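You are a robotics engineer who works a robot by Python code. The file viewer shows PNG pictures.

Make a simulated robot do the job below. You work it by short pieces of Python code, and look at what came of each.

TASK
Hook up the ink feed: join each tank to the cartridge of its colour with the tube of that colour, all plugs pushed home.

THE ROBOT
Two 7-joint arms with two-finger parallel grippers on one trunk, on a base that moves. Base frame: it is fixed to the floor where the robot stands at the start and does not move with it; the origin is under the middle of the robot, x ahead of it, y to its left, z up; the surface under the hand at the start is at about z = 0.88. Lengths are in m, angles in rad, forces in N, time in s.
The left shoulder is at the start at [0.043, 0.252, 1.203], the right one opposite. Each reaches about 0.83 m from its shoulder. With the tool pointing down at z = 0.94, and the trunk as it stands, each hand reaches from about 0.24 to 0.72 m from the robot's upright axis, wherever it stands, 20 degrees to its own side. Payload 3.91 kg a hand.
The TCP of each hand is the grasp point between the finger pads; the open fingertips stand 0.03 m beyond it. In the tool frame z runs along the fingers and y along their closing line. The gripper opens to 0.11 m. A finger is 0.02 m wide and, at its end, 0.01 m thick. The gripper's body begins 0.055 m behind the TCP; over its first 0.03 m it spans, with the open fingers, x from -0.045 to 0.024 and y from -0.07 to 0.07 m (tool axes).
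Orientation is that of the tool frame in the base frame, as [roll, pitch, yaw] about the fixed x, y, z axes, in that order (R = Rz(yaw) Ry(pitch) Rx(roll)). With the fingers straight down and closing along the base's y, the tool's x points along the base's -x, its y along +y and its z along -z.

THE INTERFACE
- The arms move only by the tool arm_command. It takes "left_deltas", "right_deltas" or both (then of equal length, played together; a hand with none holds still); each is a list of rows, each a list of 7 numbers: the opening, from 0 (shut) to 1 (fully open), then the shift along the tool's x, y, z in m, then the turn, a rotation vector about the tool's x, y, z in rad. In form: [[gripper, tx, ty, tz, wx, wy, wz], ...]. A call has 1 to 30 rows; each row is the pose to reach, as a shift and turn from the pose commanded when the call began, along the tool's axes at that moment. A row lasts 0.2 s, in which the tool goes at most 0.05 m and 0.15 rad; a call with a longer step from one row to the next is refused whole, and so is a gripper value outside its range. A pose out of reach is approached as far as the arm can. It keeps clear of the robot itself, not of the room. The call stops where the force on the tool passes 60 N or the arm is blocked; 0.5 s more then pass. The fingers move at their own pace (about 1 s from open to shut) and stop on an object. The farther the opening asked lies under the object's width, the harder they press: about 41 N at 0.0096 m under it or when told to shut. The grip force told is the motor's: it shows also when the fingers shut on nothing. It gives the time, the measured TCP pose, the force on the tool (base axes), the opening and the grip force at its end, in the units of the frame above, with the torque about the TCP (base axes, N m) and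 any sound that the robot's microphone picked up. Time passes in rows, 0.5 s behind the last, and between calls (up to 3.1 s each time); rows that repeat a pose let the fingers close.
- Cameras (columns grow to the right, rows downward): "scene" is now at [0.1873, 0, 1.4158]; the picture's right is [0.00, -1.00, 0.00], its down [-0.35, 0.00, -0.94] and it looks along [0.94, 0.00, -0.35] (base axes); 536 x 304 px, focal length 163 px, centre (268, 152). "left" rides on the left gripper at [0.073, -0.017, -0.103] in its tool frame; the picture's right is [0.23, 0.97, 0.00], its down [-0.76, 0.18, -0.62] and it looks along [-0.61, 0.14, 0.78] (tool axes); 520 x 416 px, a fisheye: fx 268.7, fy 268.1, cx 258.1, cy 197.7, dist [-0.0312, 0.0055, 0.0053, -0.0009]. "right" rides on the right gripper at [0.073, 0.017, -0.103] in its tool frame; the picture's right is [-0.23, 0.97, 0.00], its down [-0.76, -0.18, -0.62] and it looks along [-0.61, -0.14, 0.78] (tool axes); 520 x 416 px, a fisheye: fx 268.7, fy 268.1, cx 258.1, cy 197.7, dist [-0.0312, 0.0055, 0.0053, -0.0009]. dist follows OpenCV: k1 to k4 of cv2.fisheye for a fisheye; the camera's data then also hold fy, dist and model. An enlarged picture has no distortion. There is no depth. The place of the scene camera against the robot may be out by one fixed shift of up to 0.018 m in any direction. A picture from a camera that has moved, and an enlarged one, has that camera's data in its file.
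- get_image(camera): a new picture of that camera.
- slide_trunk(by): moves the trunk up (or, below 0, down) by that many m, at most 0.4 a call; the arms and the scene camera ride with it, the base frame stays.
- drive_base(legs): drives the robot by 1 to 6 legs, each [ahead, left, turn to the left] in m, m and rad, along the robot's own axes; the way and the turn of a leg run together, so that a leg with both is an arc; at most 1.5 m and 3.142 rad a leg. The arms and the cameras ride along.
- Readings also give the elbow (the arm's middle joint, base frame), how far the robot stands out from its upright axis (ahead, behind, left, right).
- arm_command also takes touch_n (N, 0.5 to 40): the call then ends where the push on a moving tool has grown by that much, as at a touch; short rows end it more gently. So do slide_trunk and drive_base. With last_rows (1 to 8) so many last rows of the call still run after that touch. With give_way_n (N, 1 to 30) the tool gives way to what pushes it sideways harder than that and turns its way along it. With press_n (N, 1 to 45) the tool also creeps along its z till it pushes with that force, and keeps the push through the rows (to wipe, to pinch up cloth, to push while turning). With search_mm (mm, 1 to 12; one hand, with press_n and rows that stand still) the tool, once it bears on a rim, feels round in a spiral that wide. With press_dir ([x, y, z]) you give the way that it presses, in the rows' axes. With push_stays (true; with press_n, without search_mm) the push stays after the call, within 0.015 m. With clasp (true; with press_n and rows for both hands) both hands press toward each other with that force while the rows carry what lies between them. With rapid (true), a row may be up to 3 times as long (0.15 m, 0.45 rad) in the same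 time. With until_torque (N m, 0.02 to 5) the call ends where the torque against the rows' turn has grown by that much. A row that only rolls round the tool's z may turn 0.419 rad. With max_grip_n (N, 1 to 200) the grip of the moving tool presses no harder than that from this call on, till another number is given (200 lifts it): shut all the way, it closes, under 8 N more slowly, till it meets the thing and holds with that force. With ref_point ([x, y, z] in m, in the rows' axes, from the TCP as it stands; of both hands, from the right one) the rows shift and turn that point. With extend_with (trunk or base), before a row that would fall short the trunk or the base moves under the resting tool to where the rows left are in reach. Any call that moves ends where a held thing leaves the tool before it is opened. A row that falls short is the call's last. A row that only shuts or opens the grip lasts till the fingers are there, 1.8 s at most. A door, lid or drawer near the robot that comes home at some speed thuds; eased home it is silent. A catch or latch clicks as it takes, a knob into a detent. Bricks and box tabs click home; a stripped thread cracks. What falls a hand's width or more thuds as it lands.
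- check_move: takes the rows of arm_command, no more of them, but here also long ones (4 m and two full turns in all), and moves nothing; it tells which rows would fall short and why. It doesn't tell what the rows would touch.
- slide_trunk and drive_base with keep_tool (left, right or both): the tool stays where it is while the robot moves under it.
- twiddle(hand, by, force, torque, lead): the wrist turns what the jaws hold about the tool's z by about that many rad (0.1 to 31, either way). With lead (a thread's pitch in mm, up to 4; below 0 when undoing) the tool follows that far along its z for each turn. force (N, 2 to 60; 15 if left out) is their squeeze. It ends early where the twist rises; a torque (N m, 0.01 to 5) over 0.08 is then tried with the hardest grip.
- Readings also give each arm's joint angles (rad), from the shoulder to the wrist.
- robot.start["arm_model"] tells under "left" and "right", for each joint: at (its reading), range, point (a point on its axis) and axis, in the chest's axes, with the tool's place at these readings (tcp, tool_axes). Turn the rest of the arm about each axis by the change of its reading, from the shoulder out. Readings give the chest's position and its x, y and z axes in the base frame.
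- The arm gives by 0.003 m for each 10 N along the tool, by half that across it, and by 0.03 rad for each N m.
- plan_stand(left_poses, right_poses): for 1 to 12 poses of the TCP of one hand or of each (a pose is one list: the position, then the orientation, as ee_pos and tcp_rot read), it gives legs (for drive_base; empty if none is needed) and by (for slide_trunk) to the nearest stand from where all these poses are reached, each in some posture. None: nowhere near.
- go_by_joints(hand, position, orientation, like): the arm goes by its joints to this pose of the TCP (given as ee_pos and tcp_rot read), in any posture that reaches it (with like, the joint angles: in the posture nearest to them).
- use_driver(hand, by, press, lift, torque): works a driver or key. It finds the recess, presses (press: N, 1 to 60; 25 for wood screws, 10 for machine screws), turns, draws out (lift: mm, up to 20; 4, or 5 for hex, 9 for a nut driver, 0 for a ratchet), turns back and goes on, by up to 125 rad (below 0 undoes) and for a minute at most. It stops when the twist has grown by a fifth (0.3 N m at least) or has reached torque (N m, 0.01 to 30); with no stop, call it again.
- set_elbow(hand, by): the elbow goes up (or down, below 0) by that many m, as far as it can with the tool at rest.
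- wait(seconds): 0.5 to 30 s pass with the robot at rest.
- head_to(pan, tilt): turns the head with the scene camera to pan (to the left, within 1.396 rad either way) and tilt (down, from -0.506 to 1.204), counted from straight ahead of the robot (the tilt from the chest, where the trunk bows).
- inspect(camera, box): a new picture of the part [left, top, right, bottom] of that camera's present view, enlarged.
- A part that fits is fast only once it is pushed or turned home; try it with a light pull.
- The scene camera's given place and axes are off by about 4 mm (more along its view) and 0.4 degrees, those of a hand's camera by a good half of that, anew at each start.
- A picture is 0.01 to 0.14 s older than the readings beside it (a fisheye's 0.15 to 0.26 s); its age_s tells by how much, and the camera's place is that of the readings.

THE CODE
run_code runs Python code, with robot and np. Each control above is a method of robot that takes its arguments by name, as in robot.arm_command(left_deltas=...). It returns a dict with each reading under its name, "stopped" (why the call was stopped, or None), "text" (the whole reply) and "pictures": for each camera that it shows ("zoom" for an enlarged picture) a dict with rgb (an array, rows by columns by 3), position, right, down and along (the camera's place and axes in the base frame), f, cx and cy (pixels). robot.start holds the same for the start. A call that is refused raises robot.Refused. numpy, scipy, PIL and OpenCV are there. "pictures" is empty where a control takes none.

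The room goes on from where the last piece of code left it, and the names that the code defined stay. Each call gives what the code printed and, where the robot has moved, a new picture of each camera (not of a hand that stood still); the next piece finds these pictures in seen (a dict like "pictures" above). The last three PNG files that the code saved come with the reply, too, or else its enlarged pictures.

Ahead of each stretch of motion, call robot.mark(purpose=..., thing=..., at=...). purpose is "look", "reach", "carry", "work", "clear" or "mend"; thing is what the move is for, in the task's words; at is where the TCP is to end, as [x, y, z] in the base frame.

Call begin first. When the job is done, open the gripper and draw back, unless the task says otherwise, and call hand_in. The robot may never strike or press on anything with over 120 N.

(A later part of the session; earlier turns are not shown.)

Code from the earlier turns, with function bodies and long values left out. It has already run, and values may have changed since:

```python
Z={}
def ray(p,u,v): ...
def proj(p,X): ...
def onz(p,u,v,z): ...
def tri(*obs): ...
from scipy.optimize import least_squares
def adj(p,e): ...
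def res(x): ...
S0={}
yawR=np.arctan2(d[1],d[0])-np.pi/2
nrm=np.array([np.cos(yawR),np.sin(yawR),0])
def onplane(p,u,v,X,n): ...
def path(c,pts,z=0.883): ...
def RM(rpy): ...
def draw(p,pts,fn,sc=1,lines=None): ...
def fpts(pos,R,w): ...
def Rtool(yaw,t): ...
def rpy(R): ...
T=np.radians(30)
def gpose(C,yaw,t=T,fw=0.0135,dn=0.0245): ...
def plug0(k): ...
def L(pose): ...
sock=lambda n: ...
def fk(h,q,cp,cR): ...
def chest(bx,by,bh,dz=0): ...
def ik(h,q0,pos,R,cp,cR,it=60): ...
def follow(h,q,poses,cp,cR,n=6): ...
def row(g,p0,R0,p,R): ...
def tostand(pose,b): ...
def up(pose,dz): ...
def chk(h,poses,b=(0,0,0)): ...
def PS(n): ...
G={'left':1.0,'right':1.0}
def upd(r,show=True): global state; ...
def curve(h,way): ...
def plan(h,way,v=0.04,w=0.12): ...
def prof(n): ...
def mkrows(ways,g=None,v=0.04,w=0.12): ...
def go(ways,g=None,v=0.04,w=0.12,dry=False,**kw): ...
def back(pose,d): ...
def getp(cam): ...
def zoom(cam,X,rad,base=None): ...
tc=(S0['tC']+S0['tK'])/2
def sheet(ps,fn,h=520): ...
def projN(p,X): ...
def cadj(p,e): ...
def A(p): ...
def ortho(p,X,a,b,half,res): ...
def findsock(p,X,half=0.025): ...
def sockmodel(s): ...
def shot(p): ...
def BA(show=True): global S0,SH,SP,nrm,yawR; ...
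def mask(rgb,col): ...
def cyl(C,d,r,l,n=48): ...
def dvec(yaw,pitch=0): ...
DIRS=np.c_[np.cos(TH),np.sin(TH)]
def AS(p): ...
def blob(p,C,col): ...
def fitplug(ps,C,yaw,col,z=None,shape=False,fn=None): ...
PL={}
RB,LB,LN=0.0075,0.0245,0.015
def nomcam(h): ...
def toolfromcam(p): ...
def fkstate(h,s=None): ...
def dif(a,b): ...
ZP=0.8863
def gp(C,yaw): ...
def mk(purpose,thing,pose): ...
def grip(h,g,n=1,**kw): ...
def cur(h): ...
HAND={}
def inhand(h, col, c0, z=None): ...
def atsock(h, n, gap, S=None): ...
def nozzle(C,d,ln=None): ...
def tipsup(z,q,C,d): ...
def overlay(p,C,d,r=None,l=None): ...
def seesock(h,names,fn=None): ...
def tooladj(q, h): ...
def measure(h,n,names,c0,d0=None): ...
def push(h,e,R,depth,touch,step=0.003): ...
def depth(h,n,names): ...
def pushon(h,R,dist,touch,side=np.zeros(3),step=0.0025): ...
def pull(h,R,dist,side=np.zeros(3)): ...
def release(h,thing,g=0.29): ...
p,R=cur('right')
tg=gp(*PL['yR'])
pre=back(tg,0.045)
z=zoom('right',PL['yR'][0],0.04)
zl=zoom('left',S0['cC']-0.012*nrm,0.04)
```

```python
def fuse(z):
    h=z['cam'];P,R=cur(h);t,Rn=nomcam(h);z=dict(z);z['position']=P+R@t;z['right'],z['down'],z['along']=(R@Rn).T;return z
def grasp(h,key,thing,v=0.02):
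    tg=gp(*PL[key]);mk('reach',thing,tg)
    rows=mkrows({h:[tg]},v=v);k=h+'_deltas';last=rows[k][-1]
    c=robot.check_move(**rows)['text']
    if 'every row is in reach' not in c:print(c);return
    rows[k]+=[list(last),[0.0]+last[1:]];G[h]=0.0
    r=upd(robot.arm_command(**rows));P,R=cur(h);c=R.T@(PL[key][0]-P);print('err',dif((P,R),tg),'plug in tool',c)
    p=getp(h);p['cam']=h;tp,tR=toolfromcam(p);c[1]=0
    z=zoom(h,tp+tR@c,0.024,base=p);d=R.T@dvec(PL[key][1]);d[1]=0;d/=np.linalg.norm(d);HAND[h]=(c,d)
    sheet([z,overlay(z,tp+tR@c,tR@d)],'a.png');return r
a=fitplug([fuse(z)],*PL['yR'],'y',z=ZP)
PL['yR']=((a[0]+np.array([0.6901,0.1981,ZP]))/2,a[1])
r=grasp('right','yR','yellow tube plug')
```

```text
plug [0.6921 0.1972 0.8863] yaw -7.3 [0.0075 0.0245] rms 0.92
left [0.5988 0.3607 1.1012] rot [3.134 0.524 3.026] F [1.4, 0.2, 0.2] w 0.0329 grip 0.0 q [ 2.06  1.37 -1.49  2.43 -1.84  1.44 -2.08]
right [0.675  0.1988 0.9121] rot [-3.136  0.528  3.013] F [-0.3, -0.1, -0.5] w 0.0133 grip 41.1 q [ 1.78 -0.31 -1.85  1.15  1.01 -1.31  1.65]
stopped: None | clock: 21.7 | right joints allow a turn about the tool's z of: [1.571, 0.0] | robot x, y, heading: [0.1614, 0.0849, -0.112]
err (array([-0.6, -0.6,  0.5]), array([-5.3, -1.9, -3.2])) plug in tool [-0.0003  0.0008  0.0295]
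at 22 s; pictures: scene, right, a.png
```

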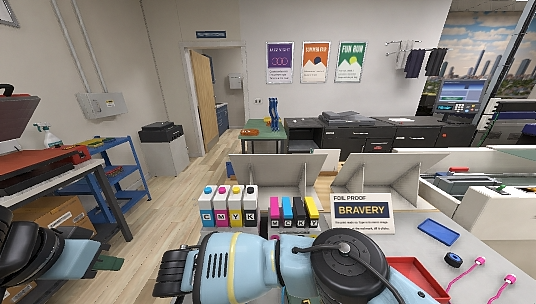

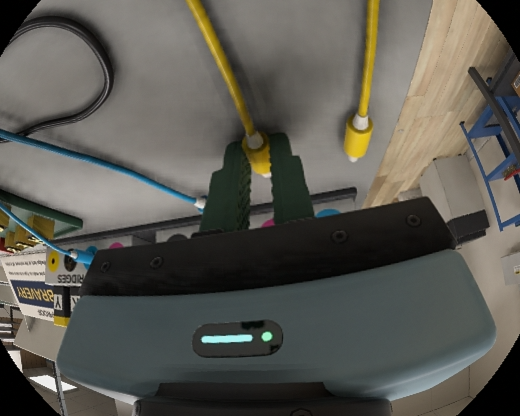

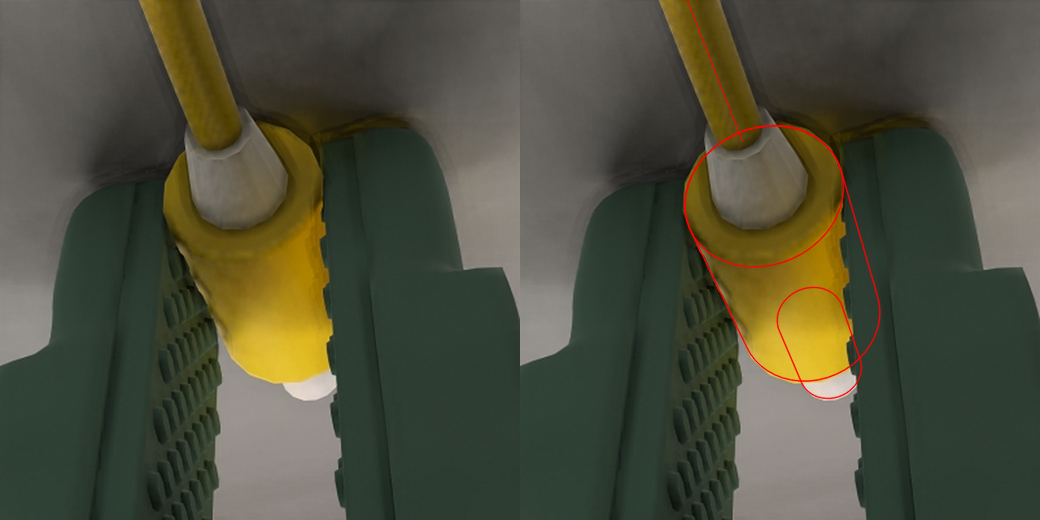

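```python
pre=atsock('right','cY',0.008);p,R=cur('right')
mk('carry','yellow tube plug to the yellow cartridge',pre)
r=go({'right':[(p+[-0.01,-0.01,0.15],R),(pre[0]-0.015*nrm+[0,0.01,0.13],pre[1]),(pre[0]-0.002*nrm+[0,0,0.03],pre[1]),pre]},v=0.035)
e,R=measure('right','cY',['cM'],*HAND['right'])
zs=zoom('right',S0['cK'],0.11);zl=zoom('left',np.array([0.68,0.0,0.89]),0.18)
sheet([zs,zl],'b.png')
```

```text
left [0.5988 0.3607 1.1012] rot [3.134 0.524 3.026] F [0.8, -0.4, 0.7] w 0.0329 grip 0.0 q [ 2.06  1.37 -1.49  2.43 -1.83  1.44 -2.08]
right [ 0.7054 -0.1357  0.9333] rot [3.137 0.525 3.031] F [-1.2, 0.4, -0.3] w 0.0133 grip 41.5 q [ 1.83  0.63 -1.8   1.79  0.92 -1.16  1.36]
stopped: None | clock: 25.8 | right joints allow a turn about the tool's z of: [2.967, -4.712] | robot x, y, heading: [0.1614, 0.0849, -0.112]
shot corr [ 0.4 -0.1 -0.3  0.   0.2  0. ] res [ 0. -0.]
c [-0.0005 -0.      0.0293] gap 8.0 left -2.2 up 3.7 mm pitch -0.1 yaw err -0.0
at 26 s; pictures: scene, right, a.png, b.png
```

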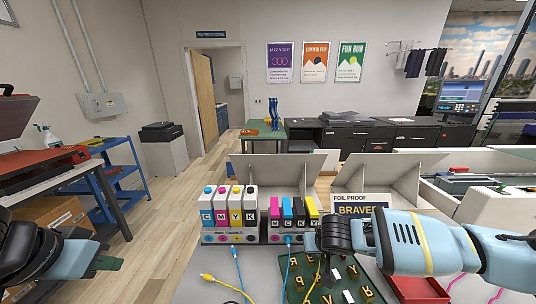

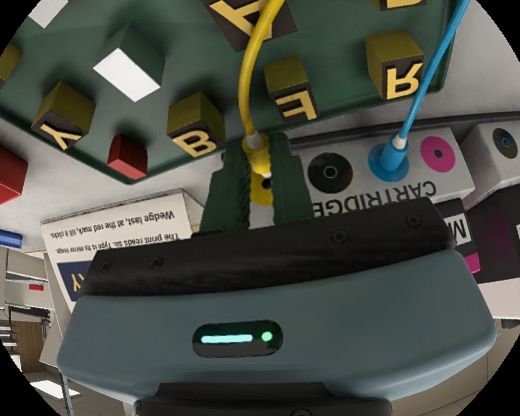

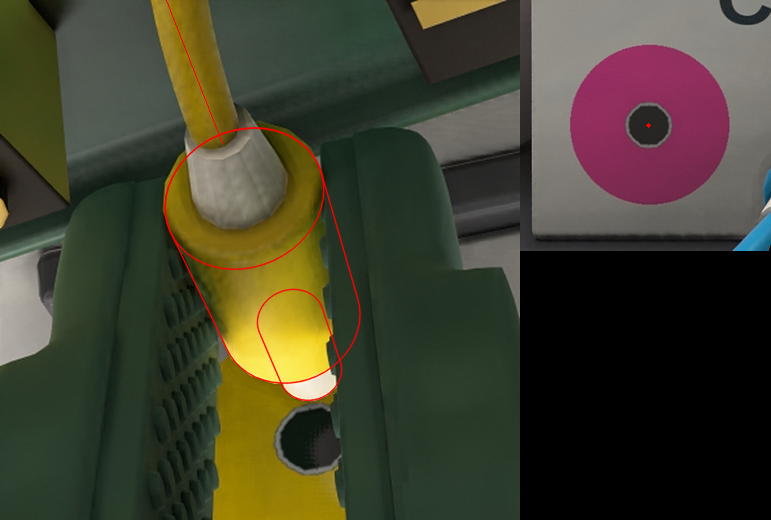

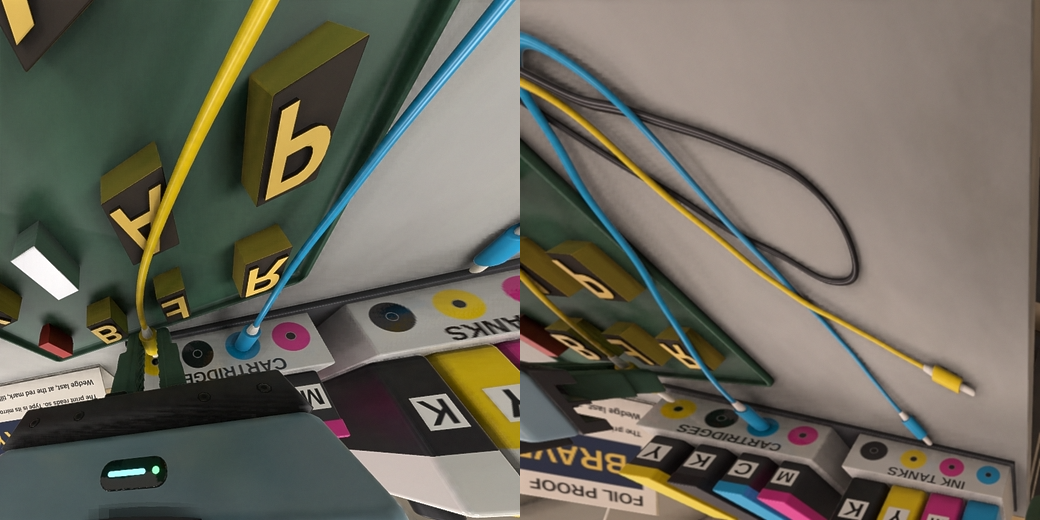

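```python
e,R=measure('right','cY',['cM','cK','tK'],*HAND['right'])
BZ={'right':0.0008,'left':0.0}
e[2]-=BZ['right']
mk('work','yellow plug into the yellow cartridge',atsock('right','cY',-LN))
r=push('right',e,R,LN+0.005,22)
e,R=depth('right','cY',['cM','cK'])
```

```text
shot corr [-0.2  0.1 -0.9  0.1  0.8 -0. ] res [-0.3 -0.   0.1  0.   0.2  0. ]
c [-0.0005 -0.      0.0293] gap 8.5 left -1.8 up 3.4 mm pitch -0.1 yaw err -0.0
left [0.599  0.3608 1.1003] rot [3.136 0.526 3.026] F [-0.3, -0.4, 0.0] w 0.0329 grip 0.1 q [ 2.06  1.37 -1.49  2.43 -1.83  1.44 -2.08]
right [ 0.7303 -0.14    0.9357] rot [3.138 0.512 3.03 ] F [-10.3, 1.3, -0.4] w 0.0133 grip 40.8 q [ 1.83  0.6  -1.77  1.67  0.99 -1.13  1.26]
stopped: None | clock: 28.1 | right joints allow a turn about the tool's z of: [2.967, -4.538] | robot x, y, heading: [0.1614, 0.0849, -0.112] | heard: snap
F along -10.4 left 0.2 up -0.4 [0.01, 0.23, -0.02]
shot corr [-1.1 -0.5 -2.8  0.3  0.3  0. ] res [ 0.2 -0.  -0.3 -0. ]
depth 14.5 left 0.1 up 0.9
at 28 s; pictures: scene, right, a.png
```

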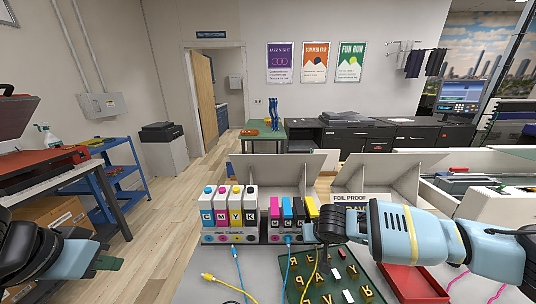

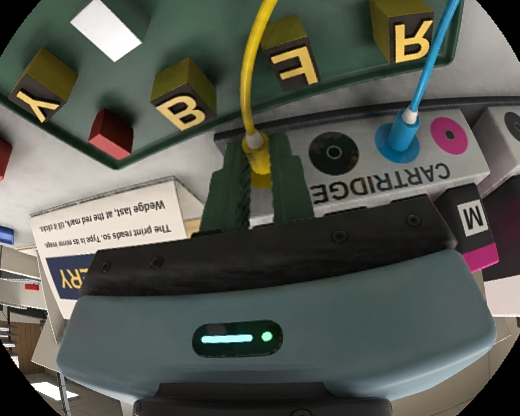

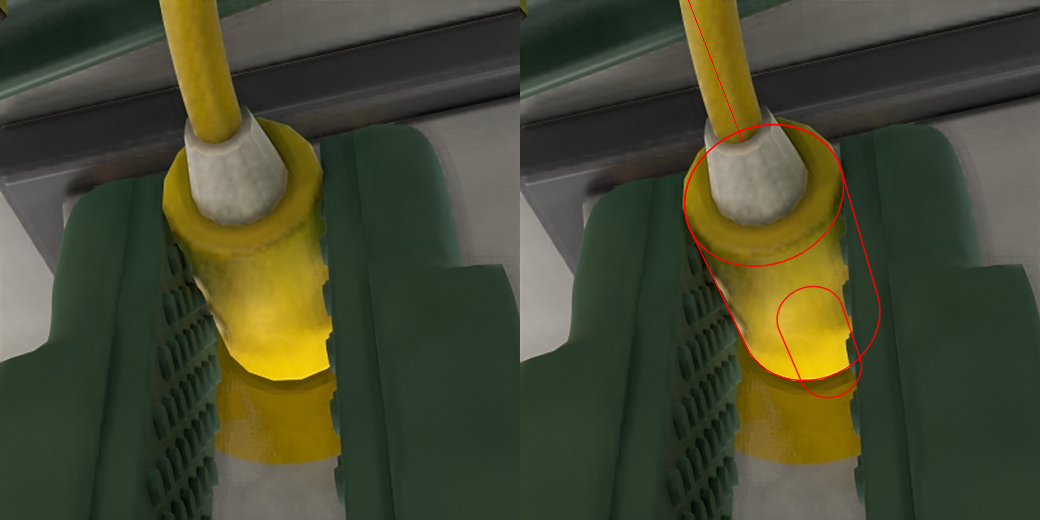

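```python
r=pull('right',R,0.0065)
e,R=depth('right','cY',['cM','cK'])
zs=zoom('scene',np.array([0.67,0.15,0.887]),0.10);zl=zoom('left',np.array([0.67,0.16,0.887]),0.08)
sheet([zs,zl],'b.png')
pS=getp('scene');pS['cam']='scene'
print(onz(A(pS),235,252,ZP),onz(A(pS),208,277,ZP))
```

```text
left [0.5989 0.3595 1.0999] rot [3.135 0.523 3.026] F [-0.3, 0.8, -0.3] w 0.0329 grip 0.1 q [ 2.06  1.37 -1.49  2.43 -1.83  1.45 -2.08]
right [ 0.7299 -0.14    0.9352] rot [3.136 0.526 3.031] F [3.2, 0.3, 0.0] w 0.0133 grip 40.8 q [ 1.85  0.6  -1.79  1.69  0.97 -1.12  1.29]
stopped: None | clock: 28.9 | right joints allow a turn about the tool's z of: [2.967, -4.538] | robot x, y, heading: [0.1615, 0.0849, -0.112]
F along 3.1 left 0.6 up 0.0 [0.02, 0.02, 0.0]
shot corr [-1.1  0.7 -0.7 -0.1 -0.   0.2] res [ 0.1  0.1 -0.2 -0. ]
depth 16.5 left 0.2 up 0.7
[0.7527 0.1317 0.8863] [0.6824 0.205  0.8863]
at 29 s; pictures: scene, a.png, b.png
```

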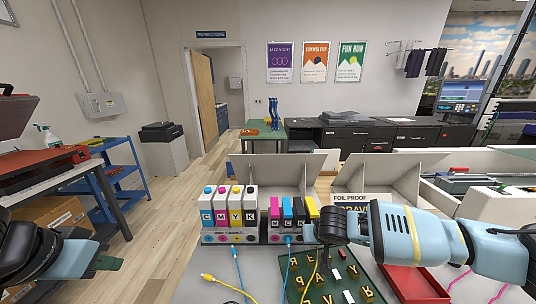

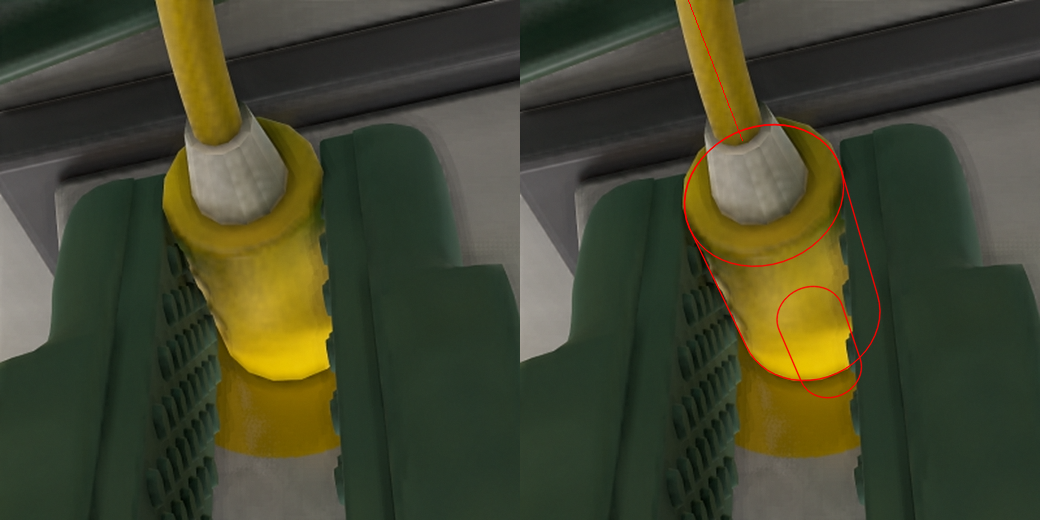

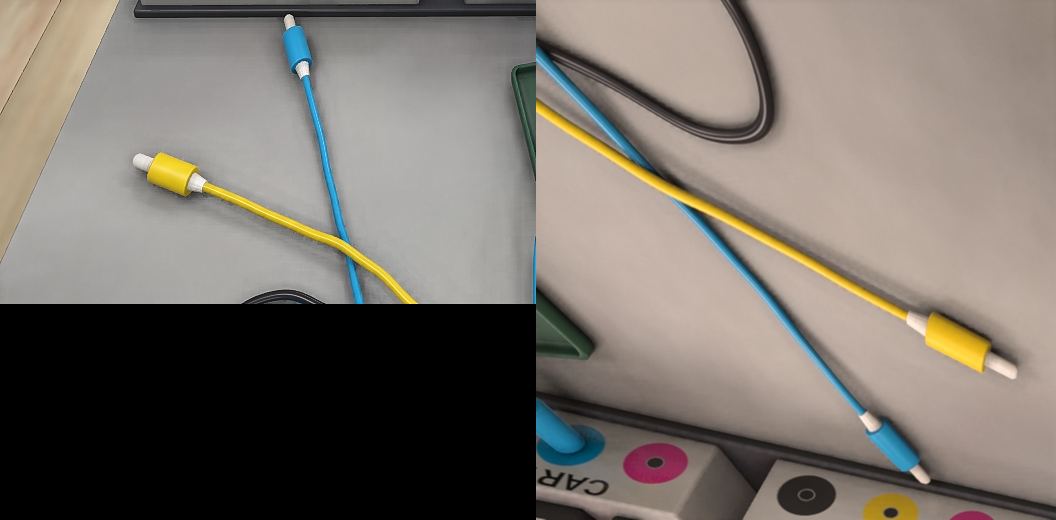

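```python
PL['cL']=fitplug([zs,zl],np.array([0.7527,0.1317,ZP]),np.radians(10),'c',z=ZP)
PL['yL']=fitplug([zs,zl],np.array([0.6824,0.205,ZP]),np.radians(55),'y',z=ZP)
release('right','yellow plug')
p,R=cur('right');tg=gp(*PL['cL']);pre=back(tg,0.045)
waitR=(np.array([0.60,-0.33,1.10]),Rtool(yawR,T))
mk('reach','cyan tube plug',tg)
r=go({'right':[up(back((p,R),0.06),0.02),(np.array([0.65,-0.22,1.07]),R),waitR],'left':[(pre[0]+[-0.03,0.02,0.08],pre[1]),pre]})
z=zoom('left',PL['cL'][0],0.04)
a=fitplug([fuse(z)],*PL['cL'],'c',z=ZP)
Z['3t']=zoom('left',tc,0.11)
sheet([overlay(fuse(z),a[0],dvec(a[1])),Z['3t']],'a.png')
```

```text
plug [0.7542 0.1357 0.8864] yaw 17.8 [0.0075 0.0245] rms 1.03
plug [0.6813 0.203  0.8867] yaw 65.9 [0.0075 0.0245] rms 1.17
left [0.7223 0.1247 0.9499] rot [ 3.137  0.523 -2.838] F [-0.3, 0.1, 0.8] w 0.0329 grip 0.1 q [ 1.79  0.38 -1.68  1.68 -2.21  1.54 -1.36]
right [ 0.6026 -0.3311  1.0997] rot [3.137 0.526 3.032] F [0.0, 0.4, -0.3] w 0.0323 grip 0.1 q [ 2.15  1.32 -1.64  2.12  1.33 -1.31  0.84]
stopped: None | clock: 32.2 | left joints allow a turn about the tool's z of: [1.745, -4.887] | right joints allow a turn about the tool's z of: [2.094, -3.84] | robot x, y, heading: [0.1614, 0.0849, -0.112]
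plug [0.7553 0.1354 0.8863] yaw 18.9 [0.0075 0.0245] rms 1.08
at 32 s; pictures: scene, right, left, a.png
```

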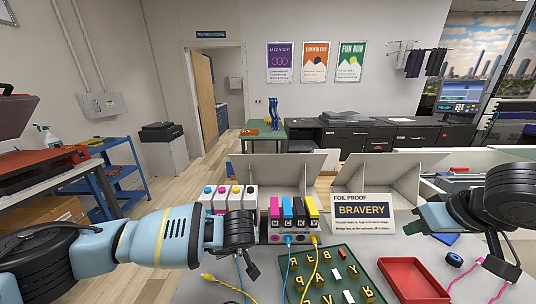

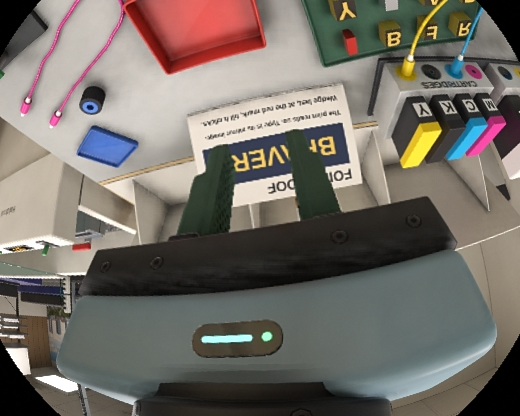

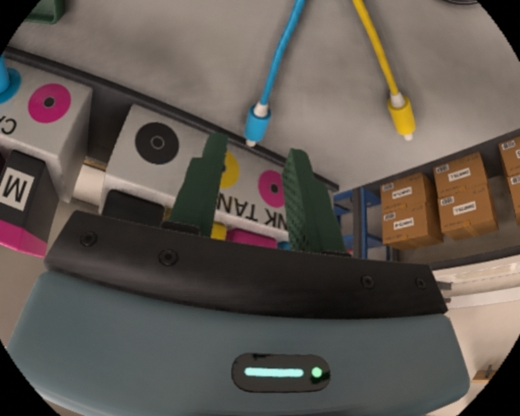

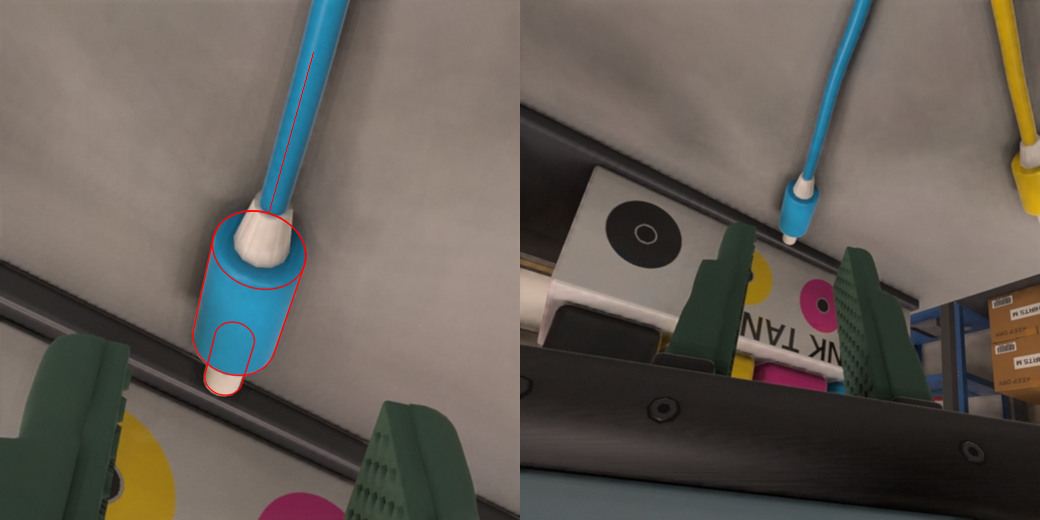

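```python
PL['cL']=((a[0]+PL['cL'][0])/2,(a[1]+PL['cL'][1])/2);PL['cL'][0][2]=ZP
r=grasp('left','cL','cyan tube plug')
```

```text
left [0.7381 0.1328 0.911 ] rot [-3.134  0.529 -2.813] F [-0.1, 0.3, -1.1] w 0.0135 grip 41.2 q [ 1.73  0.37 -1.72  1.6  -2.27  1.45 -1.36]
right [ 0.6028 -0.3314  1.0993] rot [3.138 0.525 3.03 ] F [-0.4, 0.5, 0.1] w 0.0323 grip 0.1 q [ 2.15  1.32 -1.64  2.12  1.33 -1.31  0.84]
stopped: None | clock: 33.8 | left joints allow a turn about the tool's z of: [1.92, -4.887] | robot x, y, heading: [0.1614, 0.0849, -0.112]
err (array([-2.8,  1. ,  0.3]), array([-4.4, -5.7,  2.9])) plug in tool [-0.0019 -0.0017  0.0301]
at 34 s; pictures: scene, left, a.png
```

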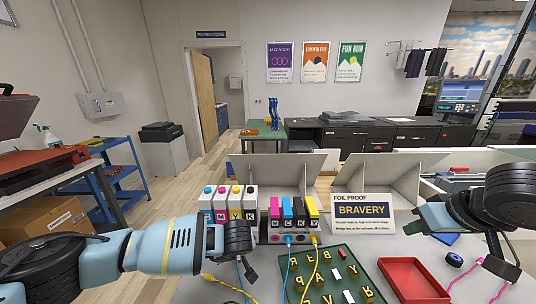

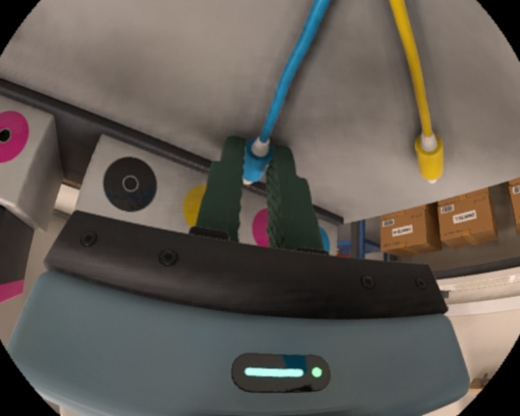

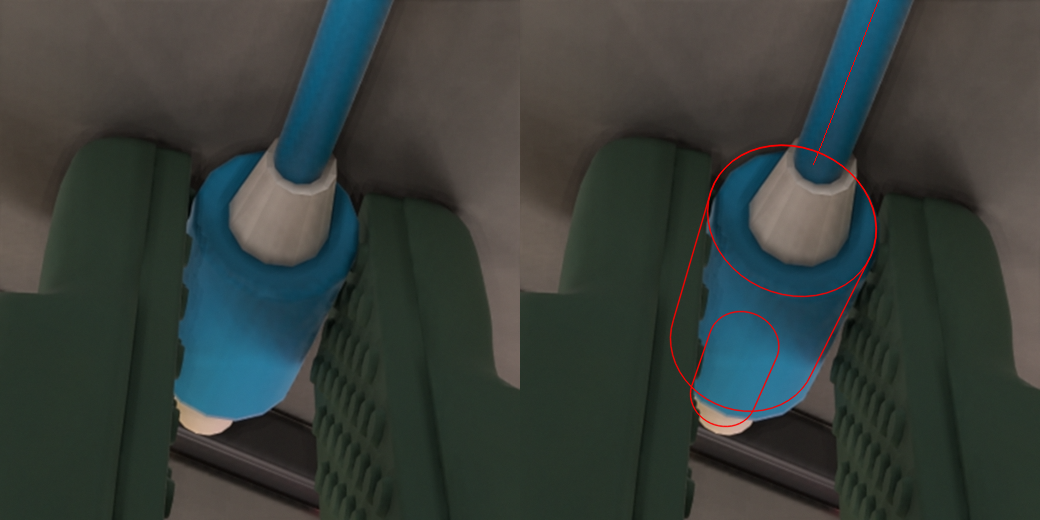

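```python
pre=atsock('left','tC',0.009);p,R=cur('left')
mk('carry','cyan tube plug to the cyan tank',pre)
r=go({'left':[(p-0.035*nrm+[0,0,0.09],Rtool(0.15,T)),(pre[0]-0.02*nrm+[0,0,0.06],pre[1]),pre]},v=0.03)
e,R=measure('left','tC',['tM','tY','tK'],*HAND['left'])
zs=zoom('left',np.array([0.70,0.17,0.89]),0.10);zl=zoom('scene',np.array([0.68,0.1,0.89]),0.15)
sheet([zs,zl],'b.png')
```

```text
left [0.7439 0.2308 0.9349] rot [3.139 0.524 3.04 ] F [0.8, -0.8, -0.2] w 0.0135 grip 41.3 q [ 1.78  0.76 -1.7   1.83 -2.23  1.17 -1.89]
right [ 0.6028 -0.3315  1.0994] rot [3.138 0.525 3.03 ] F [0.9, -0.7, -0.4] w 0.0323 grip 0.2 q [ 2.15  1.32 -1.64  2.12  1.33 -1.31  0.84]
stopped: None | clock: 36.5 | left joints allow a turn about the tool's z of: [1.396, -5.585] | robot x, y, heading: [0.1614, 0.0849, -0.112]
shot corr [-0.2 -0.7 -1.2  0.2 -0.5  0.5] res [-0.   0.1  0.1  0.  -0.1 -0.2]
c [-0.0025  0.0005  0.0296] gap 9.4 left -0.7 up 1.1 mm pitch -0.4 yaw err 0.4
at 37 s; pictures: scene, left, a.png, b.png
```

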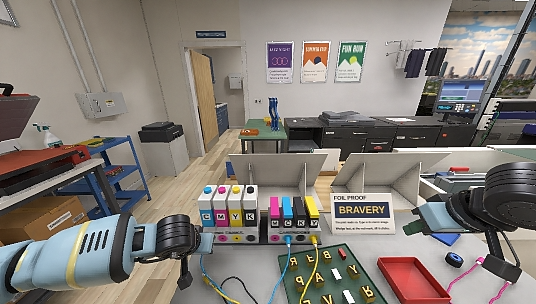

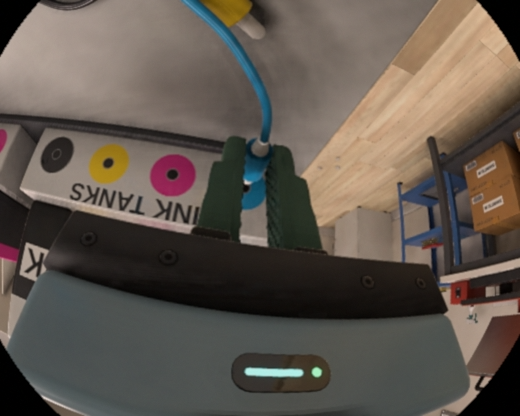

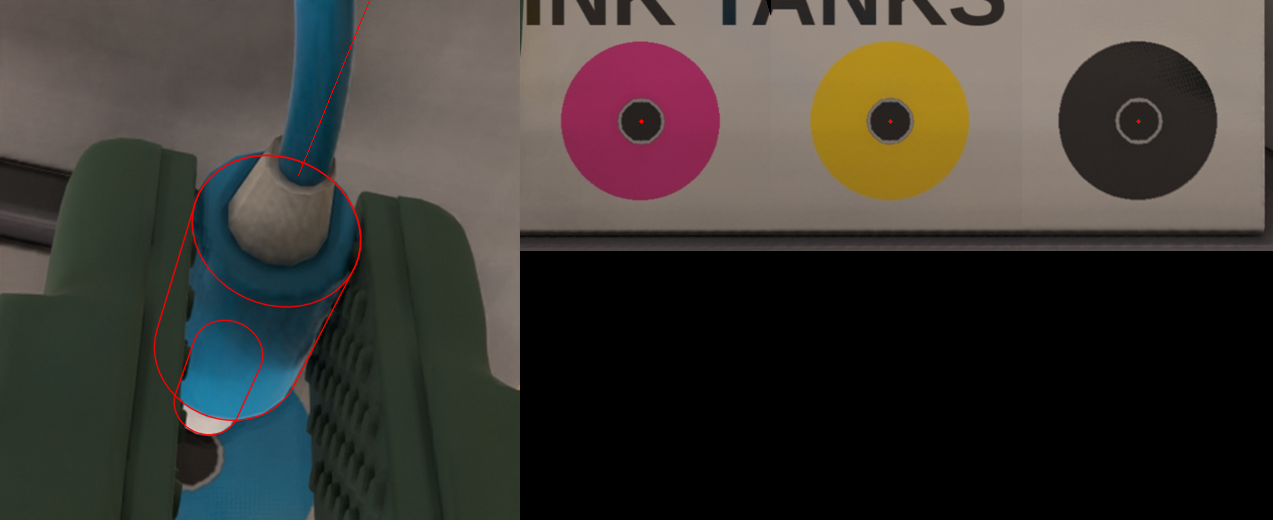

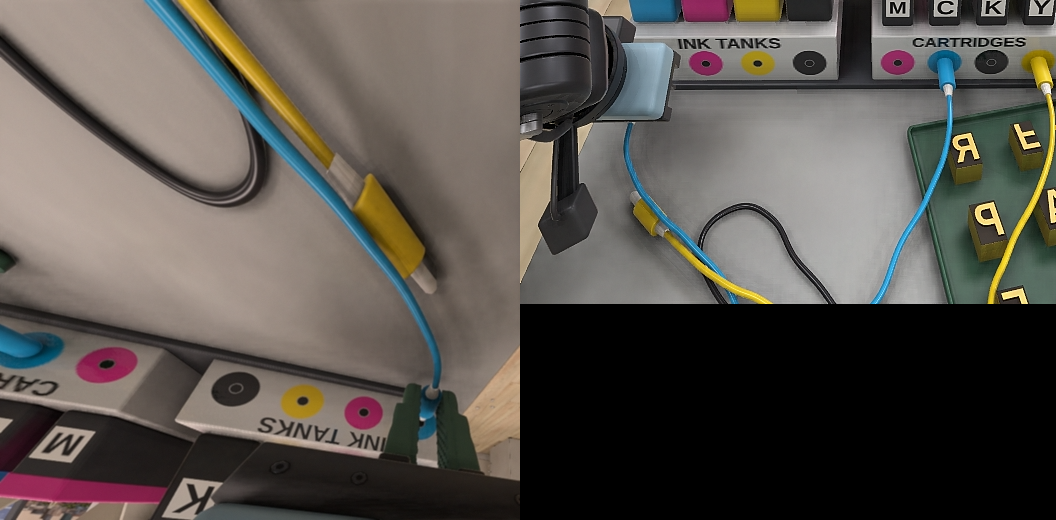

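```python
mk('work','cyan plug into the cyan tank',atsock('left','tC',-LN))
r=push('left',e,R,LN+0.005,22)
e,R=depth('left','tC',['tM','tY','tK'])
```

```text
left [0.7686 0.2265 0.9352] rot [3.135 0.519 3.034] F [-9.0, 5.2, 2.1] w 0.0135 grip 41.2 q [ 1.78  0.71 -1.7   1.72 -2.19  1.15 -1.96]
right [ 0.6009 -0.331   1.1005] rot [3.138 0.527 3.03 ] F [0.0, -0.3, 0.1] w 0.0323 grip 0.1 q [ 2.15  1.32 -1.64  2.12  1.33 -1.31  0.84]
stopped: None | clock: 38.9 | left joints allow a turn about the tool's z of: [1.396, -5.585] | robot x, y, heading: [0.1614, 0.0849, -0.112] | heard: snap
F along -9.5 left 4.2 up 2.1 [0.09, 0.11, 0.14]
shot corr [ 1.5 -1.6 -2.5  0.5 -0.2  0.4] res [ 0.3  0.1 -0.2 -0.1 -0.  -0. ]
depth 13.4 left -0.1 up 0.5
at 39 s; pictures: scene, left, a.png
```

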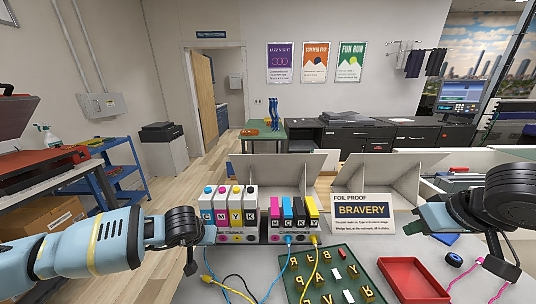

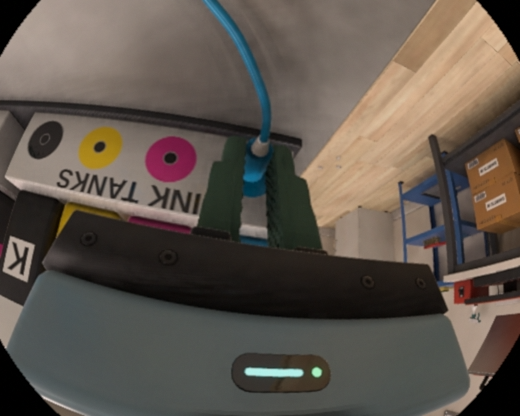

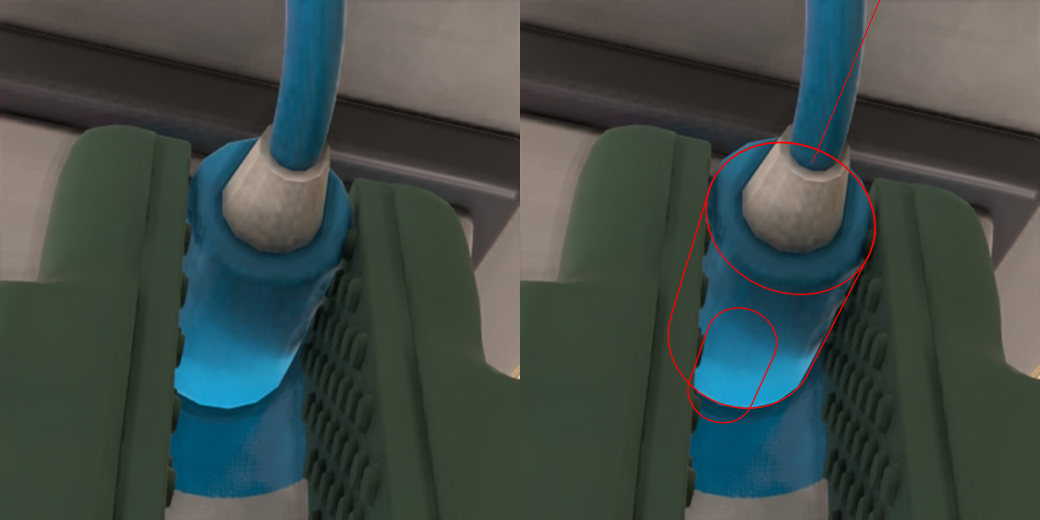

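```python
r=pull('left',R,0.0065,side=np.array([0,0.0007,0.0003]))
e,R=depth('left','tC',['tM','tY','tK'])
zs=zoom('scene',np.array([0.665,0.195,0.89]),0.05);zr=zoom('right',np.array([0.6,0.05,0.89]),0.2)
sheet([zs,zr],'b.png')
```

```text
left [0.7684 0.2267 0.9349] rot [3.136 0.528 3.032] F [3.2, 0.0, -0.8] w 0.0135 grip 40.7 q [ 1.78  0.72 -1.7   1.73 -2.2   1.14 -1.96]
right [ 0.6022 -0.3307  1.0993] rot [3.138 0.525 3.03 ] F [-0.3, -0.7, -0.2] w 0.0323 grip 0.2 q [ 2.15  1.32 -1.64  2.12  1.33 -1.31  0.84]
stopped: None | clock: 39.8 | left joints allow a turn about the tool's z of: [1.396, -5.585] | robot x, y, heading: [0.1615, 0.0849, -0.112]
F along 3.2 left 0.3 up -0.8 [0.02, -0.03, 0.0]
shot corr [ 0.1 -0.6 -1.   0.3 -0.2 -0.4] res [ 0.1 -0.2 -0.1  0.1 -0.   0.1]
depth 15.9 left -0.2 up 0.4
at 40 s; pictures: scene, a.png, b.png
```

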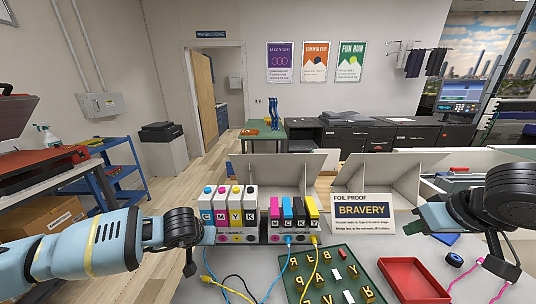

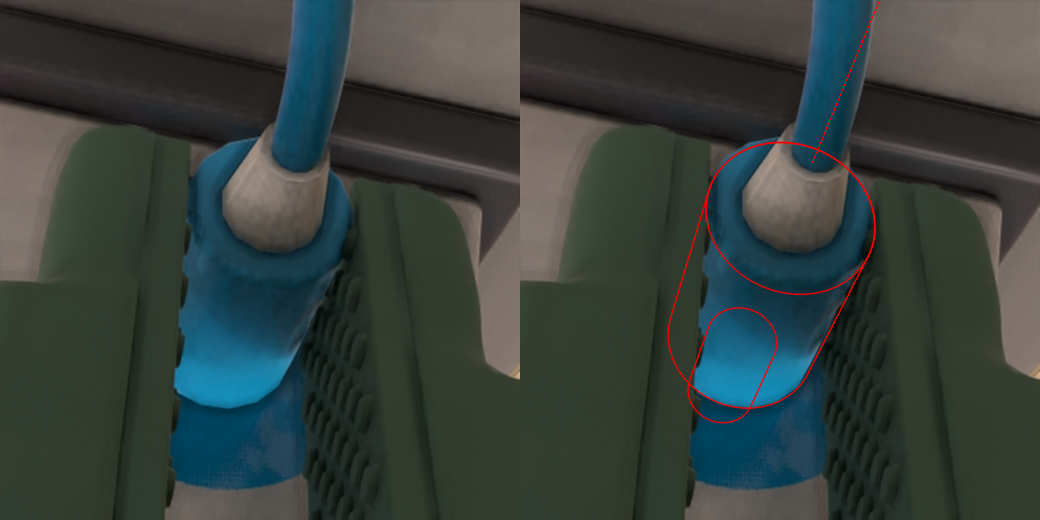

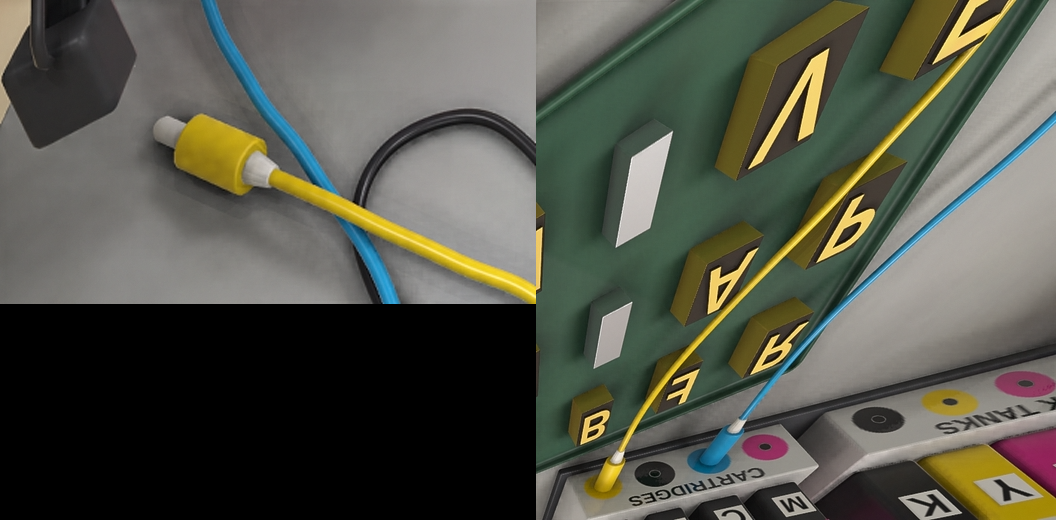

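```python
PL['yL']=fitplug([zs],np.array([0.675,0.205,ZP]),np.radians(60),'y',z=ZP)
tg=gp(*PL['yL'])
p,R=cur('left')
print('left',chk('left',[up(back((p,R),0.05),0.02),back(tg,0.05),tg,up(tg,0.05),atsock('left','tY',0.01)]))
for uv in[(210,0),(240,75),(300,160),(350,222),(385,300)]:print([onz(A(zs),*uv,zz)[:2] for zz in(0.885,0.90)])
```

```text
plug [0.6773 0.2072 0.8863] yaw 63.6 [0.0075 0.0245] rms 1.05
left every row is in reach
[array([0.7301, 0.2231]), array([0.7194, 0.2184])]
[array([0.7024, 0.2066]), array([0.6925, 0.2024])]
[array([0.673 , 0.1812]), array([0.6639, 0.1777])]
[array([0.653 , 0.1623]), array([0.6446, 0.1593])]
[array([0.6308, 0.1486]), array([0.623, 0.146])]
at 40 s; pictures: scene
```

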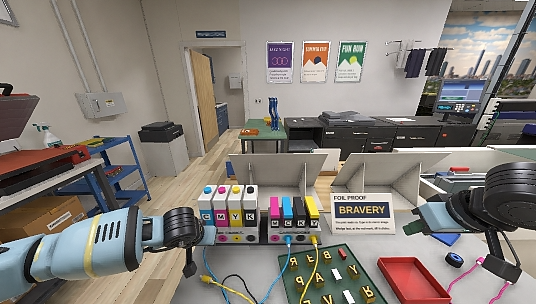

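```python
zs0=zs
release('left','cyan plug')
p,R=cur('left');pre=back(tg,0.05)
mk('reach','yellow tube plug',tg)
r=go({'left':[up(back((p,R),0.05),0.02),(pre[0]+[0,0.01,0.04],Rtool(0.8,T)),pre]})
z=fuse(zoom('left',PL['yL'][0],0.05))
zs=zoom('scene',np.array([0.665,0.195,0.89]),0.05);zr=zoom('right',PL['yL'][0],0.06)
sheet([overlay(z,PL['yL'][0],dvec(PL['yL'][1])),zs,zr],'a.png')
```

```text
left [0.6599 0.1716 0.9559] rot [ 3.138  0.521 -2.033] F [0.0, 0.6, 0.1] w 0.0317 grip 0.0 q [ 1.93  0.34 -1.84  1.72 -1.85  1.77 -0.53]
right [ 0.6008 -0.3317  1.0983] rot [3.138 0.525 3.03 ] F [-0.8, 0.6, 0.9] w 0.0323 grip 0.1 q [ 2.15  1.32 -1.64  2.12  1.33 -1.32  0.84]
stopped: None | clock: 44.1 | left joints allow a turn about the tool's z of: [2.443, -3.665] | robot x, y, heading: [0.1614, 0.0849, -0.112]
Traceback (most recent call last):
  File "code41", line 8, in <module>
    zs=zoom('scene',np.array([0.665,0.195,0.89]),0.05);zr=zoom('right',PL['yL'][0],0.06)
                                                          ~~~~^^^^^^^^^^^^^^^^^^^^^^^^^^
  File "code16", line 9, in zoom
    z=robot.inspect(camera=cam,box=[int(round(a)) for a in b])['pictures']['zoom'];z['cam']=cam;return z
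      ~~~~~~~~~~~~~^^^^^^^^^^^^^^^^^^^^^^^^^^^^^^^^^^^^^^^^^^^
Refused: 535 is not a number from 0 to 520
at 44 s; pictures: scene, left, 277_zoom.png, 280_zoom.png
```

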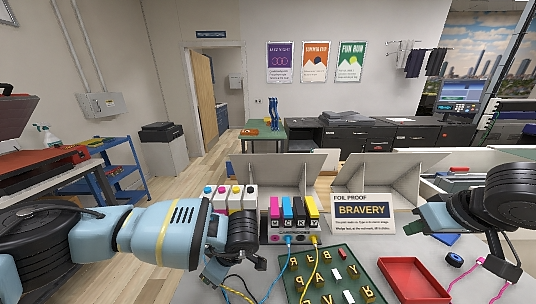

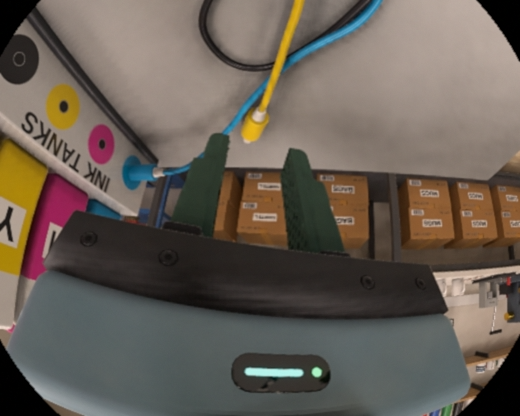

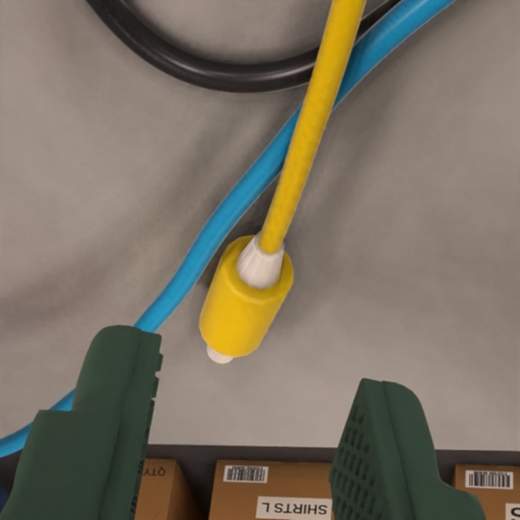

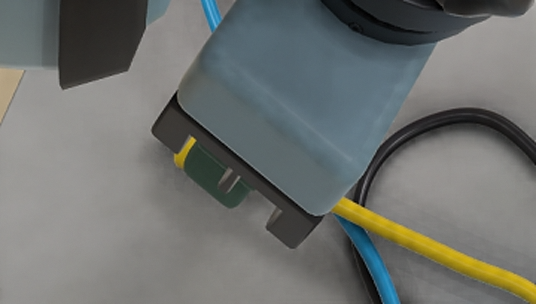

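```python
def fit5(ps,C,yaw,col,fn='a.png'):
    B=[blob(p,C,col) for p in ps];Q=[AS(p) for p in ps]
    def res(x):
        pts=cyl(x[:3],dvec(x[3],x[4]),RB,LB);return np.concatenate([((projN(q,pts)@DIRS.T).max(0)-s)/max(1,px/10) for q,(s,px) in zip(Q,B)])
    s=least_squares(res,np.r_[C,yaw,0],loss='soft_l1',x_scale=[.001,.001,.001,.02,.02]);x=s.x
    print('plug',x[:3],'yaw,pitch',np.degrees(x[3:]),'rms',np.sqrt(np.mean(s.fun**2)).round(2))
    sheet([overlay(p,x[:3],dvec(x[3],x[4])) for p in ps],fn);return x
x5=fit5([z,zs0],*PL['yL'],'y')
def tubepts(pa,A_,pb,B_):
    B_=np.array(B_,float);BB=np.concatenate([np.linspace(B_[i],B_[i+1],30) for i in range(len(B_)-1)]);out=[]
    for a in A_:
        t=[tri((AS(pa),*a),(AS(pb),*b)) for b in BB];i=np.argmin([q[1].sum() for q in t]);out.append(t[i][0]);print(t[i][0],t[i][1])
    return np.array(out)
cy=tubepts(z,[(150,322),(185,280),(210,238),(235,205),(270,165),(295,125),(370,50)],zs0,[(210,0),(222,38),(240,75),(270,115),(300,155),(330,192),(352,222),(372,262),(385,300)])
yt=tubepts(z,[(270,248),(290,185),(318,100),(345,15)],zs0,[(272,178),(320,197),(370,222),(430,250),(480,270),(535,290)])
f=dvec(x5[3]);l=np.array([-f[1],f[0],0]);print('cyan rel plug (fwd,left,z)');print(np.c_[(cy-x5[:3])@f,(cy-x5[:3])@l,cy[:,2]])
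```

```text
plug [0.6777 0.2074 0.8873] yaw,pitch [60.5336 -7.5883] rms 2.2
[0.6978 0.205  0.894 ] [0. 0.]
[0.6862 0.1944 0.8926] [0. 0.]
[0.6792 0.1871 0.8893] [0.0001 0.0001]
[0.6722 0.1803 0.8883] [0.0001 0.0001]
[0.6637 0.1723 0.8883] [0.0001 0.0001]
[0.6581 0.1665 0.8862] [0. 0.]
[0.6441 0.1558 0.8851] [0.0001 0.0001]
[0.6662 0.188  0.8914] [0.0012 0.0012]
[0.6609 0.1764 0.8891] [0. 0.]
[0.6526 0.1599 0.8891] [0.0001 0.0001]
[0.6463 0.1473 0.8883] [0. 0.]
cyan rel plug (fwd,left,z)
[[ 0.0077 -0.0187  0.894 ]
 [-0.0072 -0.0139  0.8926]
 [-0.017  -0.0113  0.8893]
 [-0.0263 -0.0085  0.8883]
 [-0.0374 -0.005   0.8883]
 [-0.0453 -0.003   0.8862]
 [-0.0615  0.0039  0.8851]]
at 44 s; pictures: a.png
```

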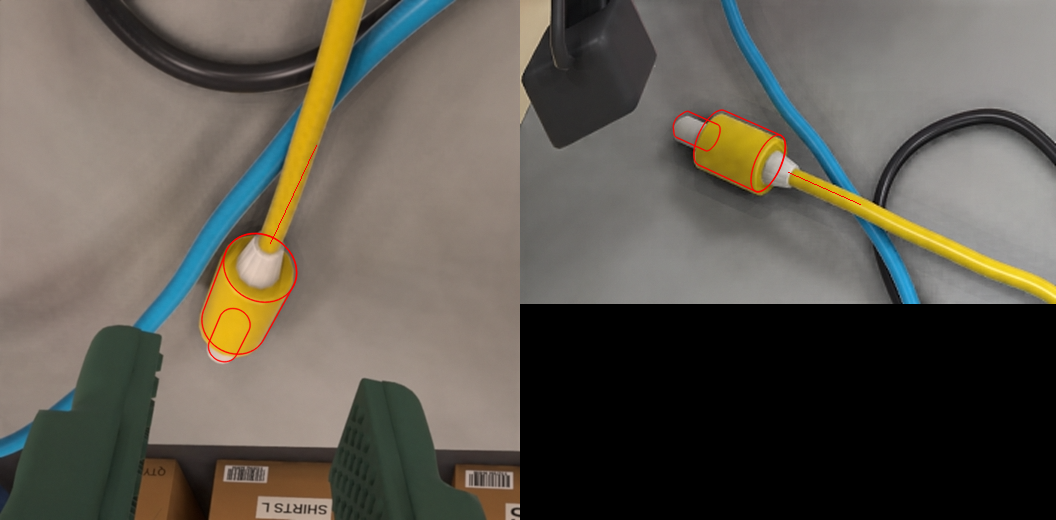

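```python
yw=np.radians(61.5);Cy=x5[:3].copy();f=dvec(yw);l=np.array([-f[1],f[0],0]);Rg=Rtool(yw,np.radians(24))
pg=Cy-Rg@np.array([-0.0002,0,0.0275])-0.001*f+0.002*l
Zv=np.array([0,0,1.])
mk('reach','yellow tube plug',(pg,Rg))
r=go({'left':[(pg+0.031*f+0.032*Zv+0.001*l,Rg),(pg+0.031*f+0.005*Zv+0.001*l,Rg),(pg+0.014*f+0.0005*Zv+0.001*l,Rg),(pg,Rg)]},g={'left':0.235},v=0.012)
print(dif(cur('left'),(pg,Rg)))
z4=fuse(zoom('left',Cy,0.035))
sheet([z4,overlay(z4,Cy,dvec(yw,x5[4]))],'a.png')
```

```text
left [0.6695 0.1978 0.9122] rot [-3.139  0.42  -2.073] F [0.3, -0.3, 0.8] w 0.0256 grip 0.0 q [ 1.86  0.45 -1.85  1.73 -1.92  1.62 -0.63]
right [ 0.6009 -0.3314  1.0984] rot [3.138 0.525 3.03 ] F [0.2, 0.4, 0.8] w 0.0323 grip 0.0 q [ 2.15  1.32 -1.64  2.12  1.33 -1.32  0.83]
stopped: None | clock: 47.2 | left joints allow a turn about the tool's z of: [2.443, -3.84] | robot x, y, heading: [0.1614, 0.0849, -0.112]
(array([-0.3,  0.3,  0. ]), array([-1.5, -1.9, -4.6]))
at 47 s; pictures: scene, left, a.png
```

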